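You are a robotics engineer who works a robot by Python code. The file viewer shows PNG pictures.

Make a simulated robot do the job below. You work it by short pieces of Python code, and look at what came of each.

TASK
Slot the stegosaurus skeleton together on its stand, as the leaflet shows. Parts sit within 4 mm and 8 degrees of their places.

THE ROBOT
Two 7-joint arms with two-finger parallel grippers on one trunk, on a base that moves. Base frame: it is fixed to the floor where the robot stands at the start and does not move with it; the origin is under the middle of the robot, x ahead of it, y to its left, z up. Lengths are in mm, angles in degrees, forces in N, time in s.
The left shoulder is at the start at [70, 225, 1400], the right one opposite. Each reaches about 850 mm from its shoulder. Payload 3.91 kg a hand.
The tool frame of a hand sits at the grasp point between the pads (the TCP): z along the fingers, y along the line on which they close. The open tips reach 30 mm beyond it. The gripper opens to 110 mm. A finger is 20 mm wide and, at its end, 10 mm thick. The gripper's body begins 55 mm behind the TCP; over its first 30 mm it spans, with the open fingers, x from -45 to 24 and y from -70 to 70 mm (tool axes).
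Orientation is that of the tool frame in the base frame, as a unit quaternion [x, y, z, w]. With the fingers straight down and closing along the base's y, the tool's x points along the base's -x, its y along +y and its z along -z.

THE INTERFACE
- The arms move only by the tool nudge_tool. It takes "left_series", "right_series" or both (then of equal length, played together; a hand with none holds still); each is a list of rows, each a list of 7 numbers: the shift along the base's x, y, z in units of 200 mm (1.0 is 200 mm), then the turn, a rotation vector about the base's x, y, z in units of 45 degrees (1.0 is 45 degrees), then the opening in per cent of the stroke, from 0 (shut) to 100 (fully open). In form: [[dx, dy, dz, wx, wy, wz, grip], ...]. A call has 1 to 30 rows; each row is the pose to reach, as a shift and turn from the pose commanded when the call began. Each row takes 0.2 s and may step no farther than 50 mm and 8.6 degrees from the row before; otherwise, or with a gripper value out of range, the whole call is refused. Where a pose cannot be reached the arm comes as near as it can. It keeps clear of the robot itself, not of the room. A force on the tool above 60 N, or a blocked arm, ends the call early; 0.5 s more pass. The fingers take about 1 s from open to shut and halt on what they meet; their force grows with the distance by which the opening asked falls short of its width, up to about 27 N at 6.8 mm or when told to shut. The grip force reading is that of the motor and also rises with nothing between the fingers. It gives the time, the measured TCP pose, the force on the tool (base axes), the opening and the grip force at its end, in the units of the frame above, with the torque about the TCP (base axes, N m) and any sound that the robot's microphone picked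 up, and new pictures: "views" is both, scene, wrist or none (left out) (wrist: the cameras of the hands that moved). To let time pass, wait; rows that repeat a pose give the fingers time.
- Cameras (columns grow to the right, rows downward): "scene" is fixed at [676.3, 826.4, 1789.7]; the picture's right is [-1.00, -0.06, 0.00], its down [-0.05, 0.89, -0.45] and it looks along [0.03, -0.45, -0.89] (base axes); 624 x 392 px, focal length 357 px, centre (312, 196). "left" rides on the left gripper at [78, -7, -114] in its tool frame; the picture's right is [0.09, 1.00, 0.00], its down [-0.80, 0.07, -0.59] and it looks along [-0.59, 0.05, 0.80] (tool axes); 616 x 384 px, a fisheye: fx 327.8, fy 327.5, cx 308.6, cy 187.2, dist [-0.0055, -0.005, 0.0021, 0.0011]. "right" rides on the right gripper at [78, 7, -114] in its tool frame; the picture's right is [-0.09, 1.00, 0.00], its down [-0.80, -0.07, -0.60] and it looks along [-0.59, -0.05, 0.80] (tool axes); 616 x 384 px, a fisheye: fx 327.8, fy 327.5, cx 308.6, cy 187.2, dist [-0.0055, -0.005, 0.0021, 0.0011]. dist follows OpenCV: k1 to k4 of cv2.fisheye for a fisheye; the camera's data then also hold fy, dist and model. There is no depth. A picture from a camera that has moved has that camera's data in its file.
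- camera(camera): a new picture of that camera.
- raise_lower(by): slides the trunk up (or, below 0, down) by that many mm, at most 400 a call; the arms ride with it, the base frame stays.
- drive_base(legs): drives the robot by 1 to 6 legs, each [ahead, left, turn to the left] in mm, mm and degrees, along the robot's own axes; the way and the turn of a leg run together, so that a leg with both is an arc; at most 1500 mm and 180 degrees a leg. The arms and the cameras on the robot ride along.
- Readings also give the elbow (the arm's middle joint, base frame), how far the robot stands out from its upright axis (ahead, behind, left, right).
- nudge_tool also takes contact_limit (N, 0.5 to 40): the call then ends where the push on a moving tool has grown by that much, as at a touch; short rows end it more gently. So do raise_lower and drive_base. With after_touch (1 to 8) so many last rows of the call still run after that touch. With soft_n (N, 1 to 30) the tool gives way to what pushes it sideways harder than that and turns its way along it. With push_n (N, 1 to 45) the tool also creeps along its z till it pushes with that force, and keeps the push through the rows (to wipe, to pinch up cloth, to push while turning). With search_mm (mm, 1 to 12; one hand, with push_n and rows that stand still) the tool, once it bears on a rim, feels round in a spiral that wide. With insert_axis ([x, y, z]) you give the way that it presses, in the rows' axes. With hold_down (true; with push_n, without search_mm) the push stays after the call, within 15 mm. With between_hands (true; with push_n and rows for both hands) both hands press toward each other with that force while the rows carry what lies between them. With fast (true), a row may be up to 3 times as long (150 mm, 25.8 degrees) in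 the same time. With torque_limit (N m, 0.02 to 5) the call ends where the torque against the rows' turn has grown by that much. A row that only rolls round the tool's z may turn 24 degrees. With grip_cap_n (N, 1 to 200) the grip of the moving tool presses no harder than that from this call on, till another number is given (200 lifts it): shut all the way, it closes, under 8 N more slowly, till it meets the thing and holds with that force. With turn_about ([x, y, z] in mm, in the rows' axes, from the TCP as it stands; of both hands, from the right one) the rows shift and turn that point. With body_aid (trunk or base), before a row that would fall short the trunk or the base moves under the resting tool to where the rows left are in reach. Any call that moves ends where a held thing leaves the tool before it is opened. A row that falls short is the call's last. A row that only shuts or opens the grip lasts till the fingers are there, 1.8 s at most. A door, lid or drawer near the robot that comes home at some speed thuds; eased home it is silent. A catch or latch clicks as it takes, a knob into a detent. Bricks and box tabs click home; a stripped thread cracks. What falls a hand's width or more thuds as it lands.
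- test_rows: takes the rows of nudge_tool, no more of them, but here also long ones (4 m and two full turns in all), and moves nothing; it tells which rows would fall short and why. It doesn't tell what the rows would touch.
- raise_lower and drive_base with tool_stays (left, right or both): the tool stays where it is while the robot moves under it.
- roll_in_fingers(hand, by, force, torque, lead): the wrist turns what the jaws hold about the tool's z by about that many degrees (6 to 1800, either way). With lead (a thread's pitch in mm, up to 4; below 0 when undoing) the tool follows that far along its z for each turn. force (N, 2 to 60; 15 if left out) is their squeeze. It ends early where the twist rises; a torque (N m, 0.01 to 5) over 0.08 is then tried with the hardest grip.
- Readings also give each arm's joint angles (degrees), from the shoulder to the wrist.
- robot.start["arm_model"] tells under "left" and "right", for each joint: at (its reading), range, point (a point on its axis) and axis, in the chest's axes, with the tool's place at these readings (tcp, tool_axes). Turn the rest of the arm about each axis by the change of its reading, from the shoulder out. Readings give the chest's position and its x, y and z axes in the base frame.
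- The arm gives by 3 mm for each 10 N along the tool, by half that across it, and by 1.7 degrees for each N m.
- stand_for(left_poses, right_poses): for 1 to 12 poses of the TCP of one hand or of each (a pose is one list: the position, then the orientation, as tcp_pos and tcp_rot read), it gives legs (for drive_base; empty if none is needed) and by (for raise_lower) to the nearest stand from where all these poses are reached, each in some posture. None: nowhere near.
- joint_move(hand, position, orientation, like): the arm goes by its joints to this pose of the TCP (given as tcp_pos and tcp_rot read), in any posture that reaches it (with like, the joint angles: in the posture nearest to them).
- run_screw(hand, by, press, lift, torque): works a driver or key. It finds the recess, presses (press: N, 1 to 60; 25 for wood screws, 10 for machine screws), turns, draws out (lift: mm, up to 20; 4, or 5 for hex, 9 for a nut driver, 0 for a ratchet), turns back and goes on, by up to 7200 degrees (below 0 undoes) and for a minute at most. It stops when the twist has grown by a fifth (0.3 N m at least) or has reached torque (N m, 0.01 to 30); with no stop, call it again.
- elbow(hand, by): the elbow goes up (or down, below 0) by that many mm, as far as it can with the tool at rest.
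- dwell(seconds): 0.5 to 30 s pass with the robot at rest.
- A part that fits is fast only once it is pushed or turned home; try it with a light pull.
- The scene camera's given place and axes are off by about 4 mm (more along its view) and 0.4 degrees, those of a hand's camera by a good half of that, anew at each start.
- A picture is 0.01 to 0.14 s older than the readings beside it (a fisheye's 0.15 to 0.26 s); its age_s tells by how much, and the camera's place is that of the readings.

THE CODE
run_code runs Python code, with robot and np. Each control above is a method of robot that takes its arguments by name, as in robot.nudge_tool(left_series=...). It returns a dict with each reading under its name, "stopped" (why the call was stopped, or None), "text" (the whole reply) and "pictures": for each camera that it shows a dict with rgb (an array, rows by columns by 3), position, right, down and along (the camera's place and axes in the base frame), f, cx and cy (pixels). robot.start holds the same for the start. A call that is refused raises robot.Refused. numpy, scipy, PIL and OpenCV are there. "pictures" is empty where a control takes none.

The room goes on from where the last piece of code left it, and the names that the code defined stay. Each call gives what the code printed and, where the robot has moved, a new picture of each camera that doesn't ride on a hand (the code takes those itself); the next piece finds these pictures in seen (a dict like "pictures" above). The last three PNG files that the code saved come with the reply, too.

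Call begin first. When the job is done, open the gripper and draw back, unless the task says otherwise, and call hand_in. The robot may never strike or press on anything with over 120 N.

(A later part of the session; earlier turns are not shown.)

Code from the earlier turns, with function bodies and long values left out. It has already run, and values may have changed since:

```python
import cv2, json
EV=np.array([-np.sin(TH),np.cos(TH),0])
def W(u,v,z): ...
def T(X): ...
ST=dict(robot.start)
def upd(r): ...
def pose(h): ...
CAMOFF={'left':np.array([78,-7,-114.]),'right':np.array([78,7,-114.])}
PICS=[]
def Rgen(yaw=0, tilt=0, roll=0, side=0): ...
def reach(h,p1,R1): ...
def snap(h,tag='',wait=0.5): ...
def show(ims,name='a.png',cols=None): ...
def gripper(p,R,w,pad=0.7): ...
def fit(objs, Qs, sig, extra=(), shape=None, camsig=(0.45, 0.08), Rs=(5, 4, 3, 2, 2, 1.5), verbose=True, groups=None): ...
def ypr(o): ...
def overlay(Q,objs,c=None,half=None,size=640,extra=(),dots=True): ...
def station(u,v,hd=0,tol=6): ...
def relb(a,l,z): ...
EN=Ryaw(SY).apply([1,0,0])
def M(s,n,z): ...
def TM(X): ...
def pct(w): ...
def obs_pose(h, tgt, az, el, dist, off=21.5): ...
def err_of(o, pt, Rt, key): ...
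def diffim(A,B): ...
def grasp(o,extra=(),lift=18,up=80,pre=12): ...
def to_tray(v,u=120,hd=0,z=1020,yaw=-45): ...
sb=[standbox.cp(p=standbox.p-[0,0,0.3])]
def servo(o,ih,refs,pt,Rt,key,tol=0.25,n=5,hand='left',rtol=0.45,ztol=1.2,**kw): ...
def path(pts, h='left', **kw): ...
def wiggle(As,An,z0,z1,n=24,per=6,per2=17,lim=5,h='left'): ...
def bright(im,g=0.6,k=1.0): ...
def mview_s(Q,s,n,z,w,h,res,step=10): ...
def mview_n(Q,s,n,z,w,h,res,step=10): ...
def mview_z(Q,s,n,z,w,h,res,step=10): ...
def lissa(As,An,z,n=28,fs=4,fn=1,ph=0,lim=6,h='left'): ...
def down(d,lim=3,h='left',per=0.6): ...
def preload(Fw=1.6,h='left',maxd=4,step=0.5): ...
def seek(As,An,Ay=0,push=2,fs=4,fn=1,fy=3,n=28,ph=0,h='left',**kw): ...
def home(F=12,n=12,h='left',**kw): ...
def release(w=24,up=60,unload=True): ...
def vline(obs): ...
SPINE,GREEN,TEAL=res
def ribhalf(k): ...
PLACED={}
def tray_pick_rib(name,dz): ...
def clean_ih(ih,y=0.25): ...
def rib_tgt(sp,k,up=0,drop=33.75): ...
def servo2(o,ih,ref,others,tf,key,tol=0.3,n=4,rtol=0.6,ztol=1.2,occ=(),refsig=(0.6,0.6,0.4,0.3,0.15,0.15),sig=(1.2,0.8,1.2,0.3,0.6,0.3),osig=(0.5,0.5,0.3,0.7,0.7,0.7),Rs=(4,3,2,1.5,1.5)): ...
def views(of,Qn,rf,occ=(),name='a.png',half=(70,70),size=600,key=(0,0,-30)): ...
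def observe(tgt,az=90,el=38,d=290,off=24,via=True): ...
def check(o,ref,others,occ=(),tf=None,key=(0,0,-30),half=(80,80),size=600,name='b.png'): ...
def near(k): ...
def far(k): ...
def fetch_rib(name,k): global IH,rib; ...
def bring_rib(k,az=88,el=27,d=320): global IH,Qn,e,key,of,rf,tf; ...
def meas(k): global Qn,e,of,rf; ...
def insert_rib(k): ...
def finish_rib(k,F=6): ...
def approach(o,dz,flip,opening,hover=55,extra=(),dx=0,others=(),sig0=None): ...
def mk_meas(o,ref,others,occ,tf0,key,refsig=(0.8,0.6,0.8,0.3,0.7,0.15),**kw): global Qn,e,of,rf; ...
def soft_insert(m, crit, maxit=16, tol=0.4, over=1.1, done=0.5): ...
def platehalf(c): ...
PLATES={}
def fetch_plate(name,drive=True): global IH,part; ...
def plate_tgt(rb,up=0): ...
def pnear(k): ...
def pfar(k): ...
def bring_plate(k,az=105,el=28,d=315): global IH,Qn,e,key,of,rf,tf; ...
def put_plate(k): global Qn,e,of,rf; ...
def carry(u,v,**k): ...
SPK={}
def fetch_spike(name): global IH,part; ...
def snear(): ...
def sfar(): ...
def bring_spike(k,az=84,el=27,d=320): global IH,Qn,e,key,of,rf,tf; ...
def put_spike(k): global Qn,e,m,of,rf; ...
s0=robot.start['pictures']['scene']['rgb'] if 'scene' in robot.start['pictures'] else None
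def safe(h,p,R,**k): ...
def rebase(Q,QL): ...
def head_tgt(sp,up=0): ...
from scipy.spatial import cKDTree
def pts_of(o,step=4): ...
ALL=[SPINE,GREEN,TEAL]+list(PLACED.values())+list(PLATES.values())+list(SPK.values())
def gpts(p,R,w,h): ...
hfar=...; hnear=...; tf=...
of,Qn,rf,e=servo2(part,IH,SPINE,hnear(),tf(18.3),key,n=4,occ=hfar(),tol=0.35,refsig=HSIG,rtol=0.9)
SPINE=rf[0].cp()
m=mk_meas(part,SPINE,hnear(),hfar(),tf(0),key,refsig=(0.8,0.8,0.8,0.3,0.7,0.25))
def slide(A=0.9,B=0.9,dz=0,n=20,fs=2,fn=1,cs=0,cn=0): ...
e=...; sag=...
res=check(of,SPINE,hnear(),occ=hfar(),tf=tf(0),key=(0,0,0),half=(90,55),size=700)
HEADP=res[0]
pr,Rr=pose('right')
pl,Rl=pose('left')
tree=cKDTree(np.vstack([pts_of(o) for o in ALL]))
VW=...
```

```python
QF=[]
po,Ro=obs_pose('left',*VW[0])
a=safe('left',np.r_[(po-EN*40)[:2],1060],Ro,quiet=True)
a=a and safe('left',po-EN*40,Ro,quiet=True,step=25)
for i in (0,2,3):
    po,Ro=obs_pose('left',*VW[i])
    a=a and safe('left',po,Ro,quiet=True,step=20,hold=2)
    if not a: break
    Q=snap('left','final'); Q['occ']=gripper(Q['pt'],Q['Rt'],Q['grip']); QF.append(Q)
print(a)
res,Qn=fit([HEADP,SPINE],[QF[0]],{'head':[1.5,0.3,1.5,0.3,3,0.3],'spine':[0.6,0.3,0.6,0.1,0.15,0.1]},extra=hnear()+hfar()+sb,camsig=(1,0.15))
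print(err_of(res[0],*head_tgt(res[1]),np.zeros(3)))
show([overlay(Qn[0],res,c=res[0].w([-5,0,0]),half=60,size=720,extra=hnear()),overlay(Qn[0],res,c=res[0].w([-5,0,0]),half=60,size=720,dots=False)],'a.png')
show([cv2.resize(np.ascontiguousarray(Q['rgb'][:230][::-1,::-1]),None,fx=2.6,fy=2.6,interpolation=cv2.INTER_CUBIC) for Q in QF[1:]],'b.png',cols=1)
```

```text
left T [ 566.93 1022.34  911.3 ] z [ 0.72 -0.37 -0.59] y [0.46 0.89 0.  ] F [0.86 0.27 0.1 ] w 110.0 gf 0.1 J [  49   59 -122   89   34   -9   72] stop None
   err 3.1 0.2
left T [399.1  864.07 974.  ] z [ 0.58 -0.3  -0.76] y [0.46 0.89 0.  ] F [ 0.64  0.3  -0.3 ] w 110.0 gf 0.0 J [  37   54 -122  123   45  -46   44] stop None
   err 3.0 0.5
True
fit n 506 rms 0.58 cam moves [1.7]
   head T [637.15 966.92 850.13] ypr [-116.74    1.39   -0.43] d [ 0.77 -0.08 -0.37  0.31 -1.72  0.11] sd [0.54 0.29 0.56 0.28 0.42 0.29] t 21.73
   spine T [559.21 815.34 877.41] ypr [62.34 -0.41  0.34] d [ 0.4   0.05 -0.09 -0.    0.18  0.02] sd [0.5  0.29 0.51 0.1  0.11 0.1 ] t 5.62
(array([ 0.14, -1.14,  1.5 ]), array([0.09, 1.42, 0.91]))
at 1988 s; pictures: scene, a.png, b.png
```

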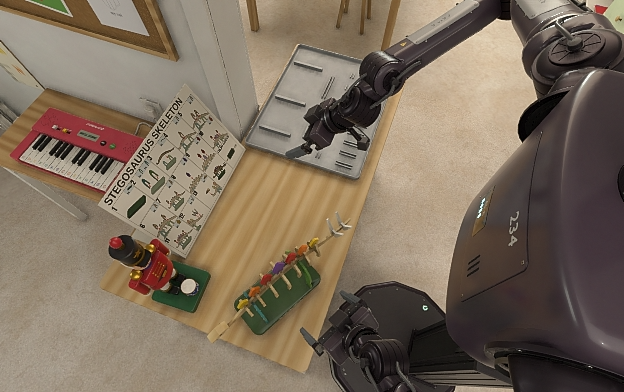

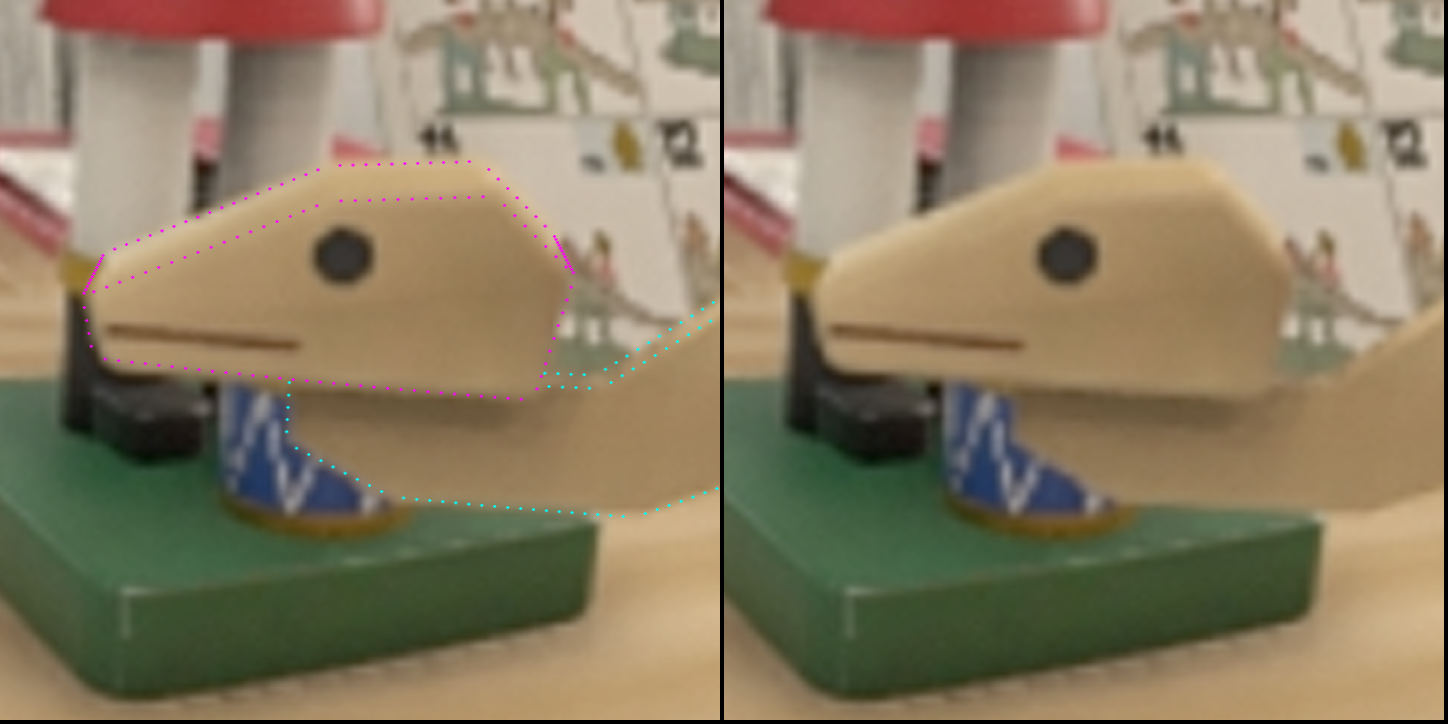

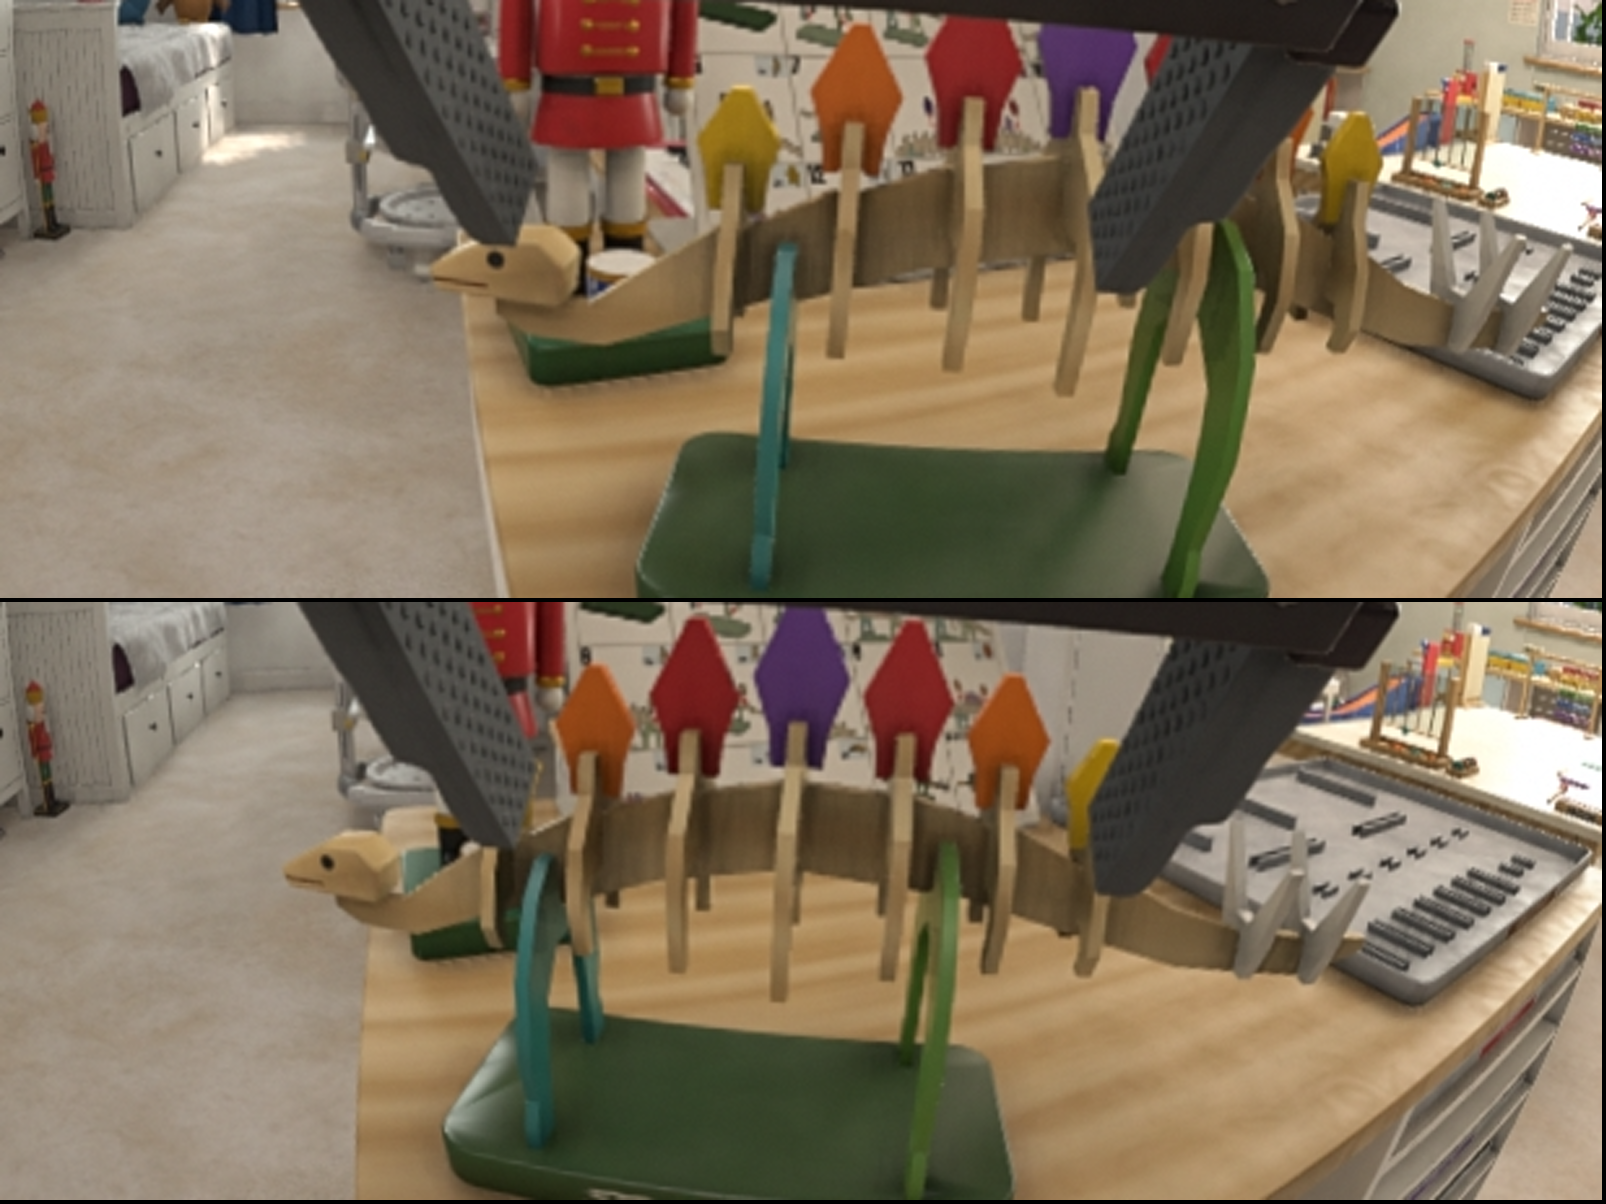

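```python
objs=[SPINE,GREEN,TEAL,res[0]]+[PLACED[k] for k in range(1,8)]+[PLATES[k] for k in range(1,8)]+[SPK[8],SPK[9]]
objs=[o.cp() for o in objs]
for i,o in enumerate(objs): o.name=o.name+'#%d'%i
sg={o.name:[0.8,0.8,1.2,1,1,1] for o in objs}; sg[objs[0].name]=[0.8,0.5,1,0.3,0.4,0.2]
fin,Qn=fit(objs,QF[1:],sg,extra=sb,camsig=(1.2,0.2),verbose=False)
sp=fin[0]; print('spine',TM(sp.p),ypr(sp))
def rep(n,o,t): 
    e,w=err_of(o,*t,np.zeros(3)); print(n,np.round(e,1),np.round(w,1))
for o,o0 in zip(fin[1:3],objs[1:3]): rep(o.name+' (vs seated)',o,(o0.p,o0.R))
rep('head',fin[3],head_tgt(sp))
for k in range(1,8): rep('rib%d'%k,fin[3+k],rib_tgt(sp,k)); rep('  plate%d'%k,fin[10+k],plate_tgt(fin[3+k]))
rep('spike8',fin[18],rib_tgt(sp,8,drop=0)); rep('spike9',fin[19],rib_tgt(sp,9,drop=0))
show([overlay(Qn[1],fin,extra=sb,size=1300)[350:1000]],'a.png')
print([ (P['i'],P['tag']) for P in PICS[:40]])
```

```text
spine [  0.08  -0.13 877.82] [62.55 -0.4   0.49]
green#1 (vs seated) [0.1 0.2 0.3] [ 0.2  0.2 -0.2]
teal#2 (vs seated) [0.  0.  0.2] [-0.2  0.  -0.1]
head [ 0.1 -0.1  1.5] [-0.2  2.4 -0.8]
rib1 [-0.1 -0.7  0.2] [-0.7  0.1 -0. ]
  plate1 [-0.  -0.3 -0. ] [ 1.   0.2 -0.7]
rib2 [ 0.  -1.3 -0.1] [-0.2  0.2  0.2]
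  plate2 [-0.2  0.4  0.2] [ 0.   0.  -0.6]
rib3 [ 0.  -1.2 -0.2] [-0.2  0.  -0. ]
  plate3 [0.4 0.6 0. ] [ 0.6  0.1 -0.1]
rib4 [-0.1 -1.2 -0.7] [-0.2  0.2 -0.2]
  plate4 [-0.   0.4  0.4] [ 0.2  0.1 -0.7]
rib5 [-0.6 -0.6 -0.7] [-0.6  0.4  0.4]
  plate5 [-0.1  0.2  0.5] [ 0.3 -0.4 -0. ]
rib6 [-0.2 -0.2 -0.2] [-0.4  0.5  0.3]
  plate6 [ 0.2  0.7 -0.2] [-0.5 -0.5 -0.6]
rib7 [-0.4  0.3  0. ] [-0.4  0.2  0.2]
  plate7 [-0.4  0.5 -0.2] [-0.3 -0.7  0.3]
spike8 [-0.5  0.7 -0.4] [-0.5  0.2  0.3]
spike9 [-0.5  1.2 -0.3] [-0.6  0.   0.1]
Traceback (most recent call last):
  File "code145", line 14, in <module>
    print([ (P['i'],P['tag']) for P in PICS[:40]])
             ~^^^^^
KeyError: 'i'
at 1988 s; pictures: a.png
```

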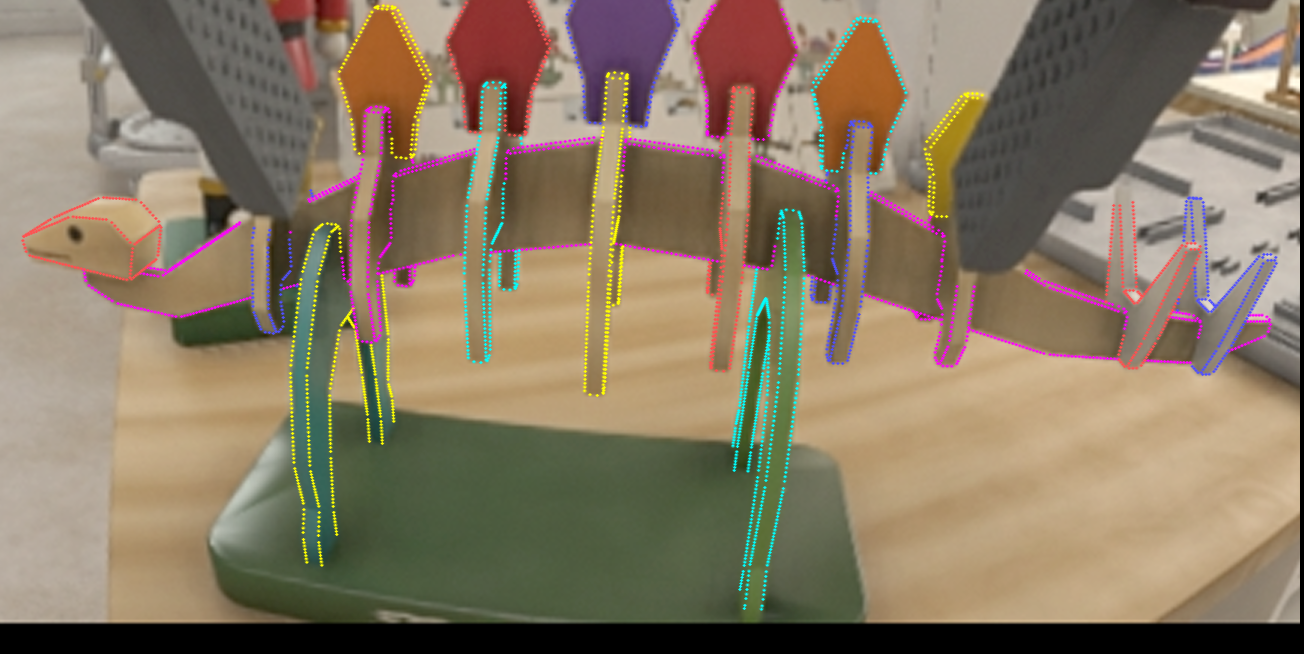

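```python
pl,Rl=pose('left')
print(safe('left',W(400,960,1120),Rgen(-20,25),quiet=True,step=25))
tgt=W(915,620,850)
po,Ro=obs_pose('right',tgt,0,28,300,22); X=gpts(po,Ro,110,'right')
print(T(po),'model',round(tree.query(X)[0].min()),'umax',max(T(x)[0] for x in X),'zmin',X[:,2].min())
if tree.query(X)[0].min()>60 and max(T(x)[0] for x in X)<830:
    pr,Rr=pose('right')
    if safe('right',np.r_[po[:2],1080],Ro,quiet=True) and safe('right',po,Ro,quiet=True,step=25,hold=2):
        Q=snap('right','leaf'); show(cv2.resize(np.ascontiguousarray(Q['rgb'][:230][::-1,::-1]),None,fx=3,fy=3,interpolation=cv2.INTER_CUBIC),'a.png')
        safe('right',np.r_[po[:2],1100],Ro,quiet=True)
```

```text
NO left hand would fall short: row 4, 5 (row 4: joint 4 at its end (1 is at the shoulder); short by 36.0 mm and 3.0 degrees; the last pose is in reach with the trunk moved by -350.0 mm; with body_aid the robot looks for a place from which the rows are i
False
[783.14 613.   953.65] model 137 umax 811.0752313686178 zmin 923.2544440483553
right T [ 783.25  615.99 1077.9 ] z [ 0.64  0.   -0.76] y [-0.  1.  0.] F [0.01 0.63 0.7 ] w 109.7 gf 0.1 J [ 61  34 -76  79 -40 -43 106] stop None
   err 3.7 0.2
at 1994 s; pictures: scene, a.png
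```

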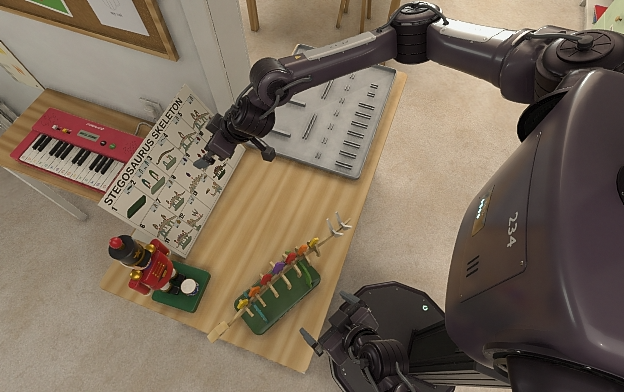

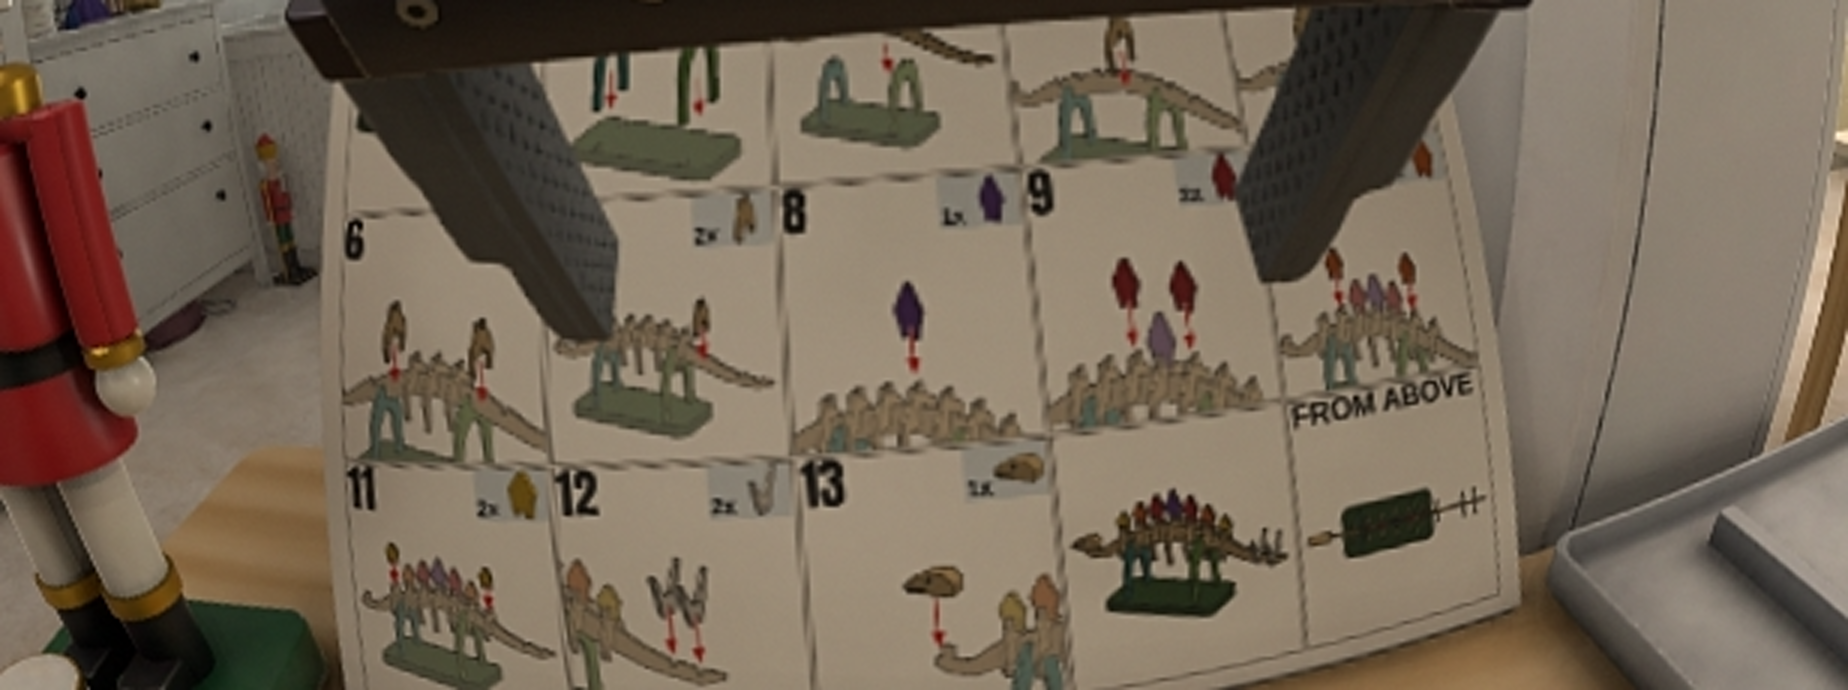

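```python
print(safe('right',relb(440,-270,1090),Rgen(0,40),grip=100,quiet=True))
pl,Rl=pose('left')
print(safe('left',W(470,1030,1090),Rl,grip=100,quiet=True,step=25))
station(20,765)
upd(robot.dwell(seconds=5))
for h in ('left','right'):
    pp,RR=pose(h); print(h,T(pp),ST[h+'_grip_width'],'clear',round(tree.query(gpts(pp,RR,110,h))[0].min()))
s1=robot.camera(camera='scene')['pictures']['scene']['rgb']
show([cv2.resize(x[20:392,0:440],None,fx=2,fy=2,interpolation=cv2.INTER_CUBIC) for x in (s0,s1)],'a.png')
```

```text
True
left T [ 471.3  1032.77 1089.9 ] z [ 0.58 -0.3  -0.76] y [0.46 0.89 0.  ] F [0.17 0.79 0.3 ] w 110.0 gf 0.1 J [  60  101 -108  137   -6  -19   69] stop None
   err 3.1 0.1
True
base [ 18.45 760.6 ] 0.0
left [ 371.11 1029.95 1090.7 ] 110.0 clear 256
right [ 462.2   495.04 1090.7 ] 109.7 clear 166
at 2005 s; pictures: scene, a.png
```

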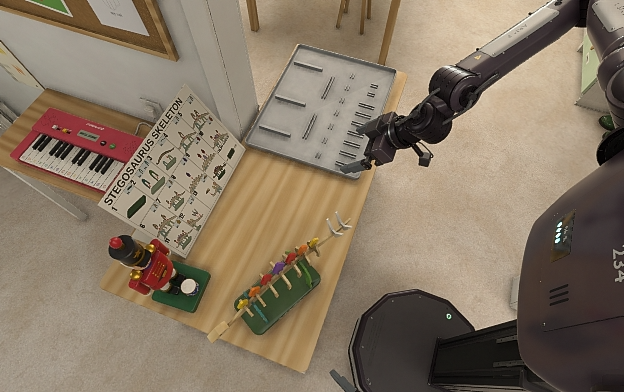

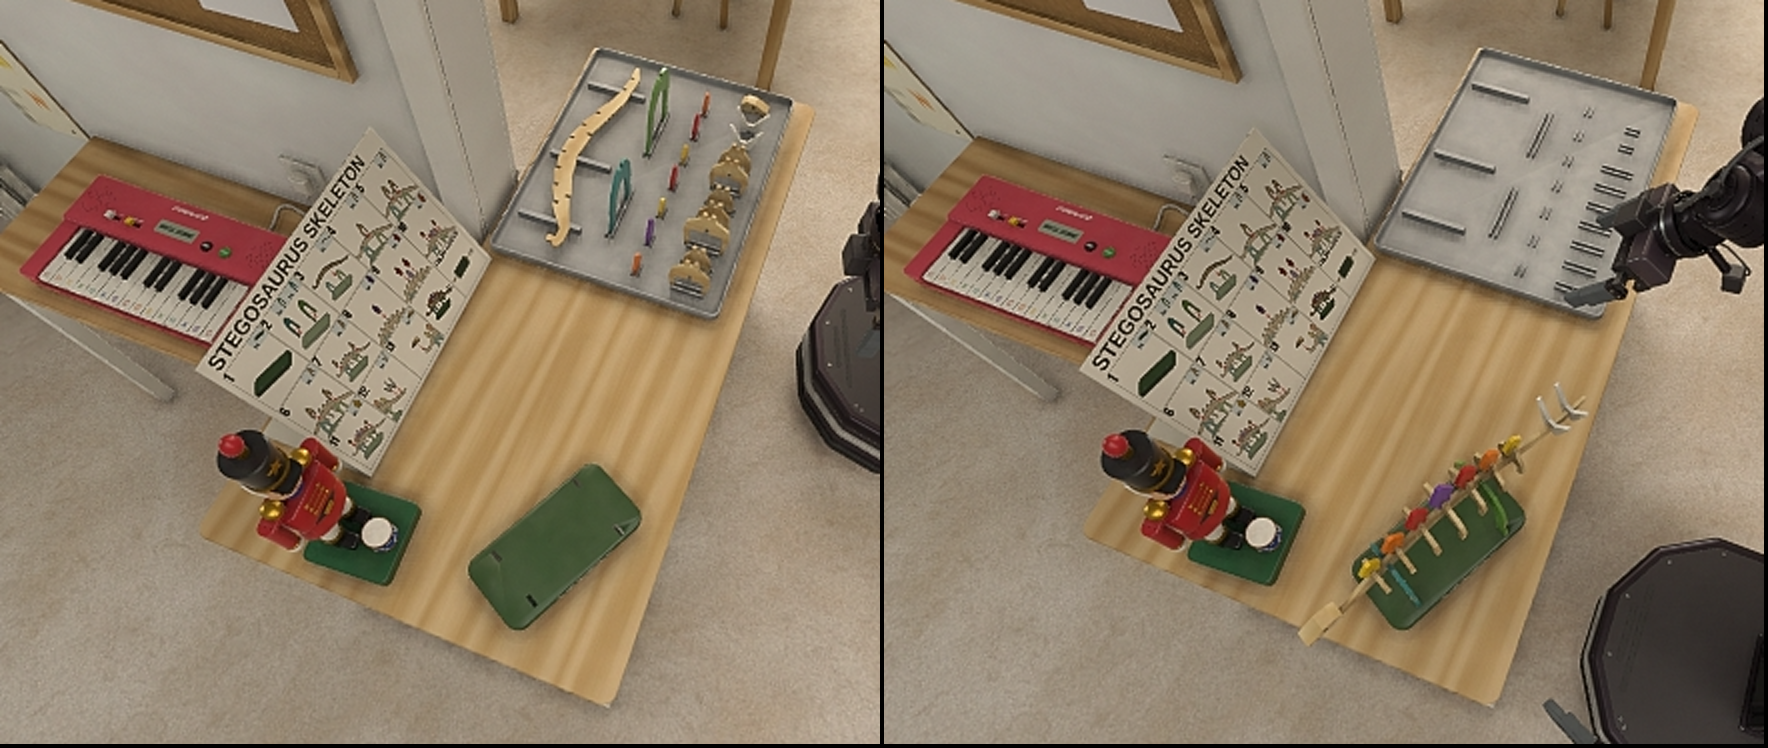

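Request:
hand_in()

```text
Handed in.
```

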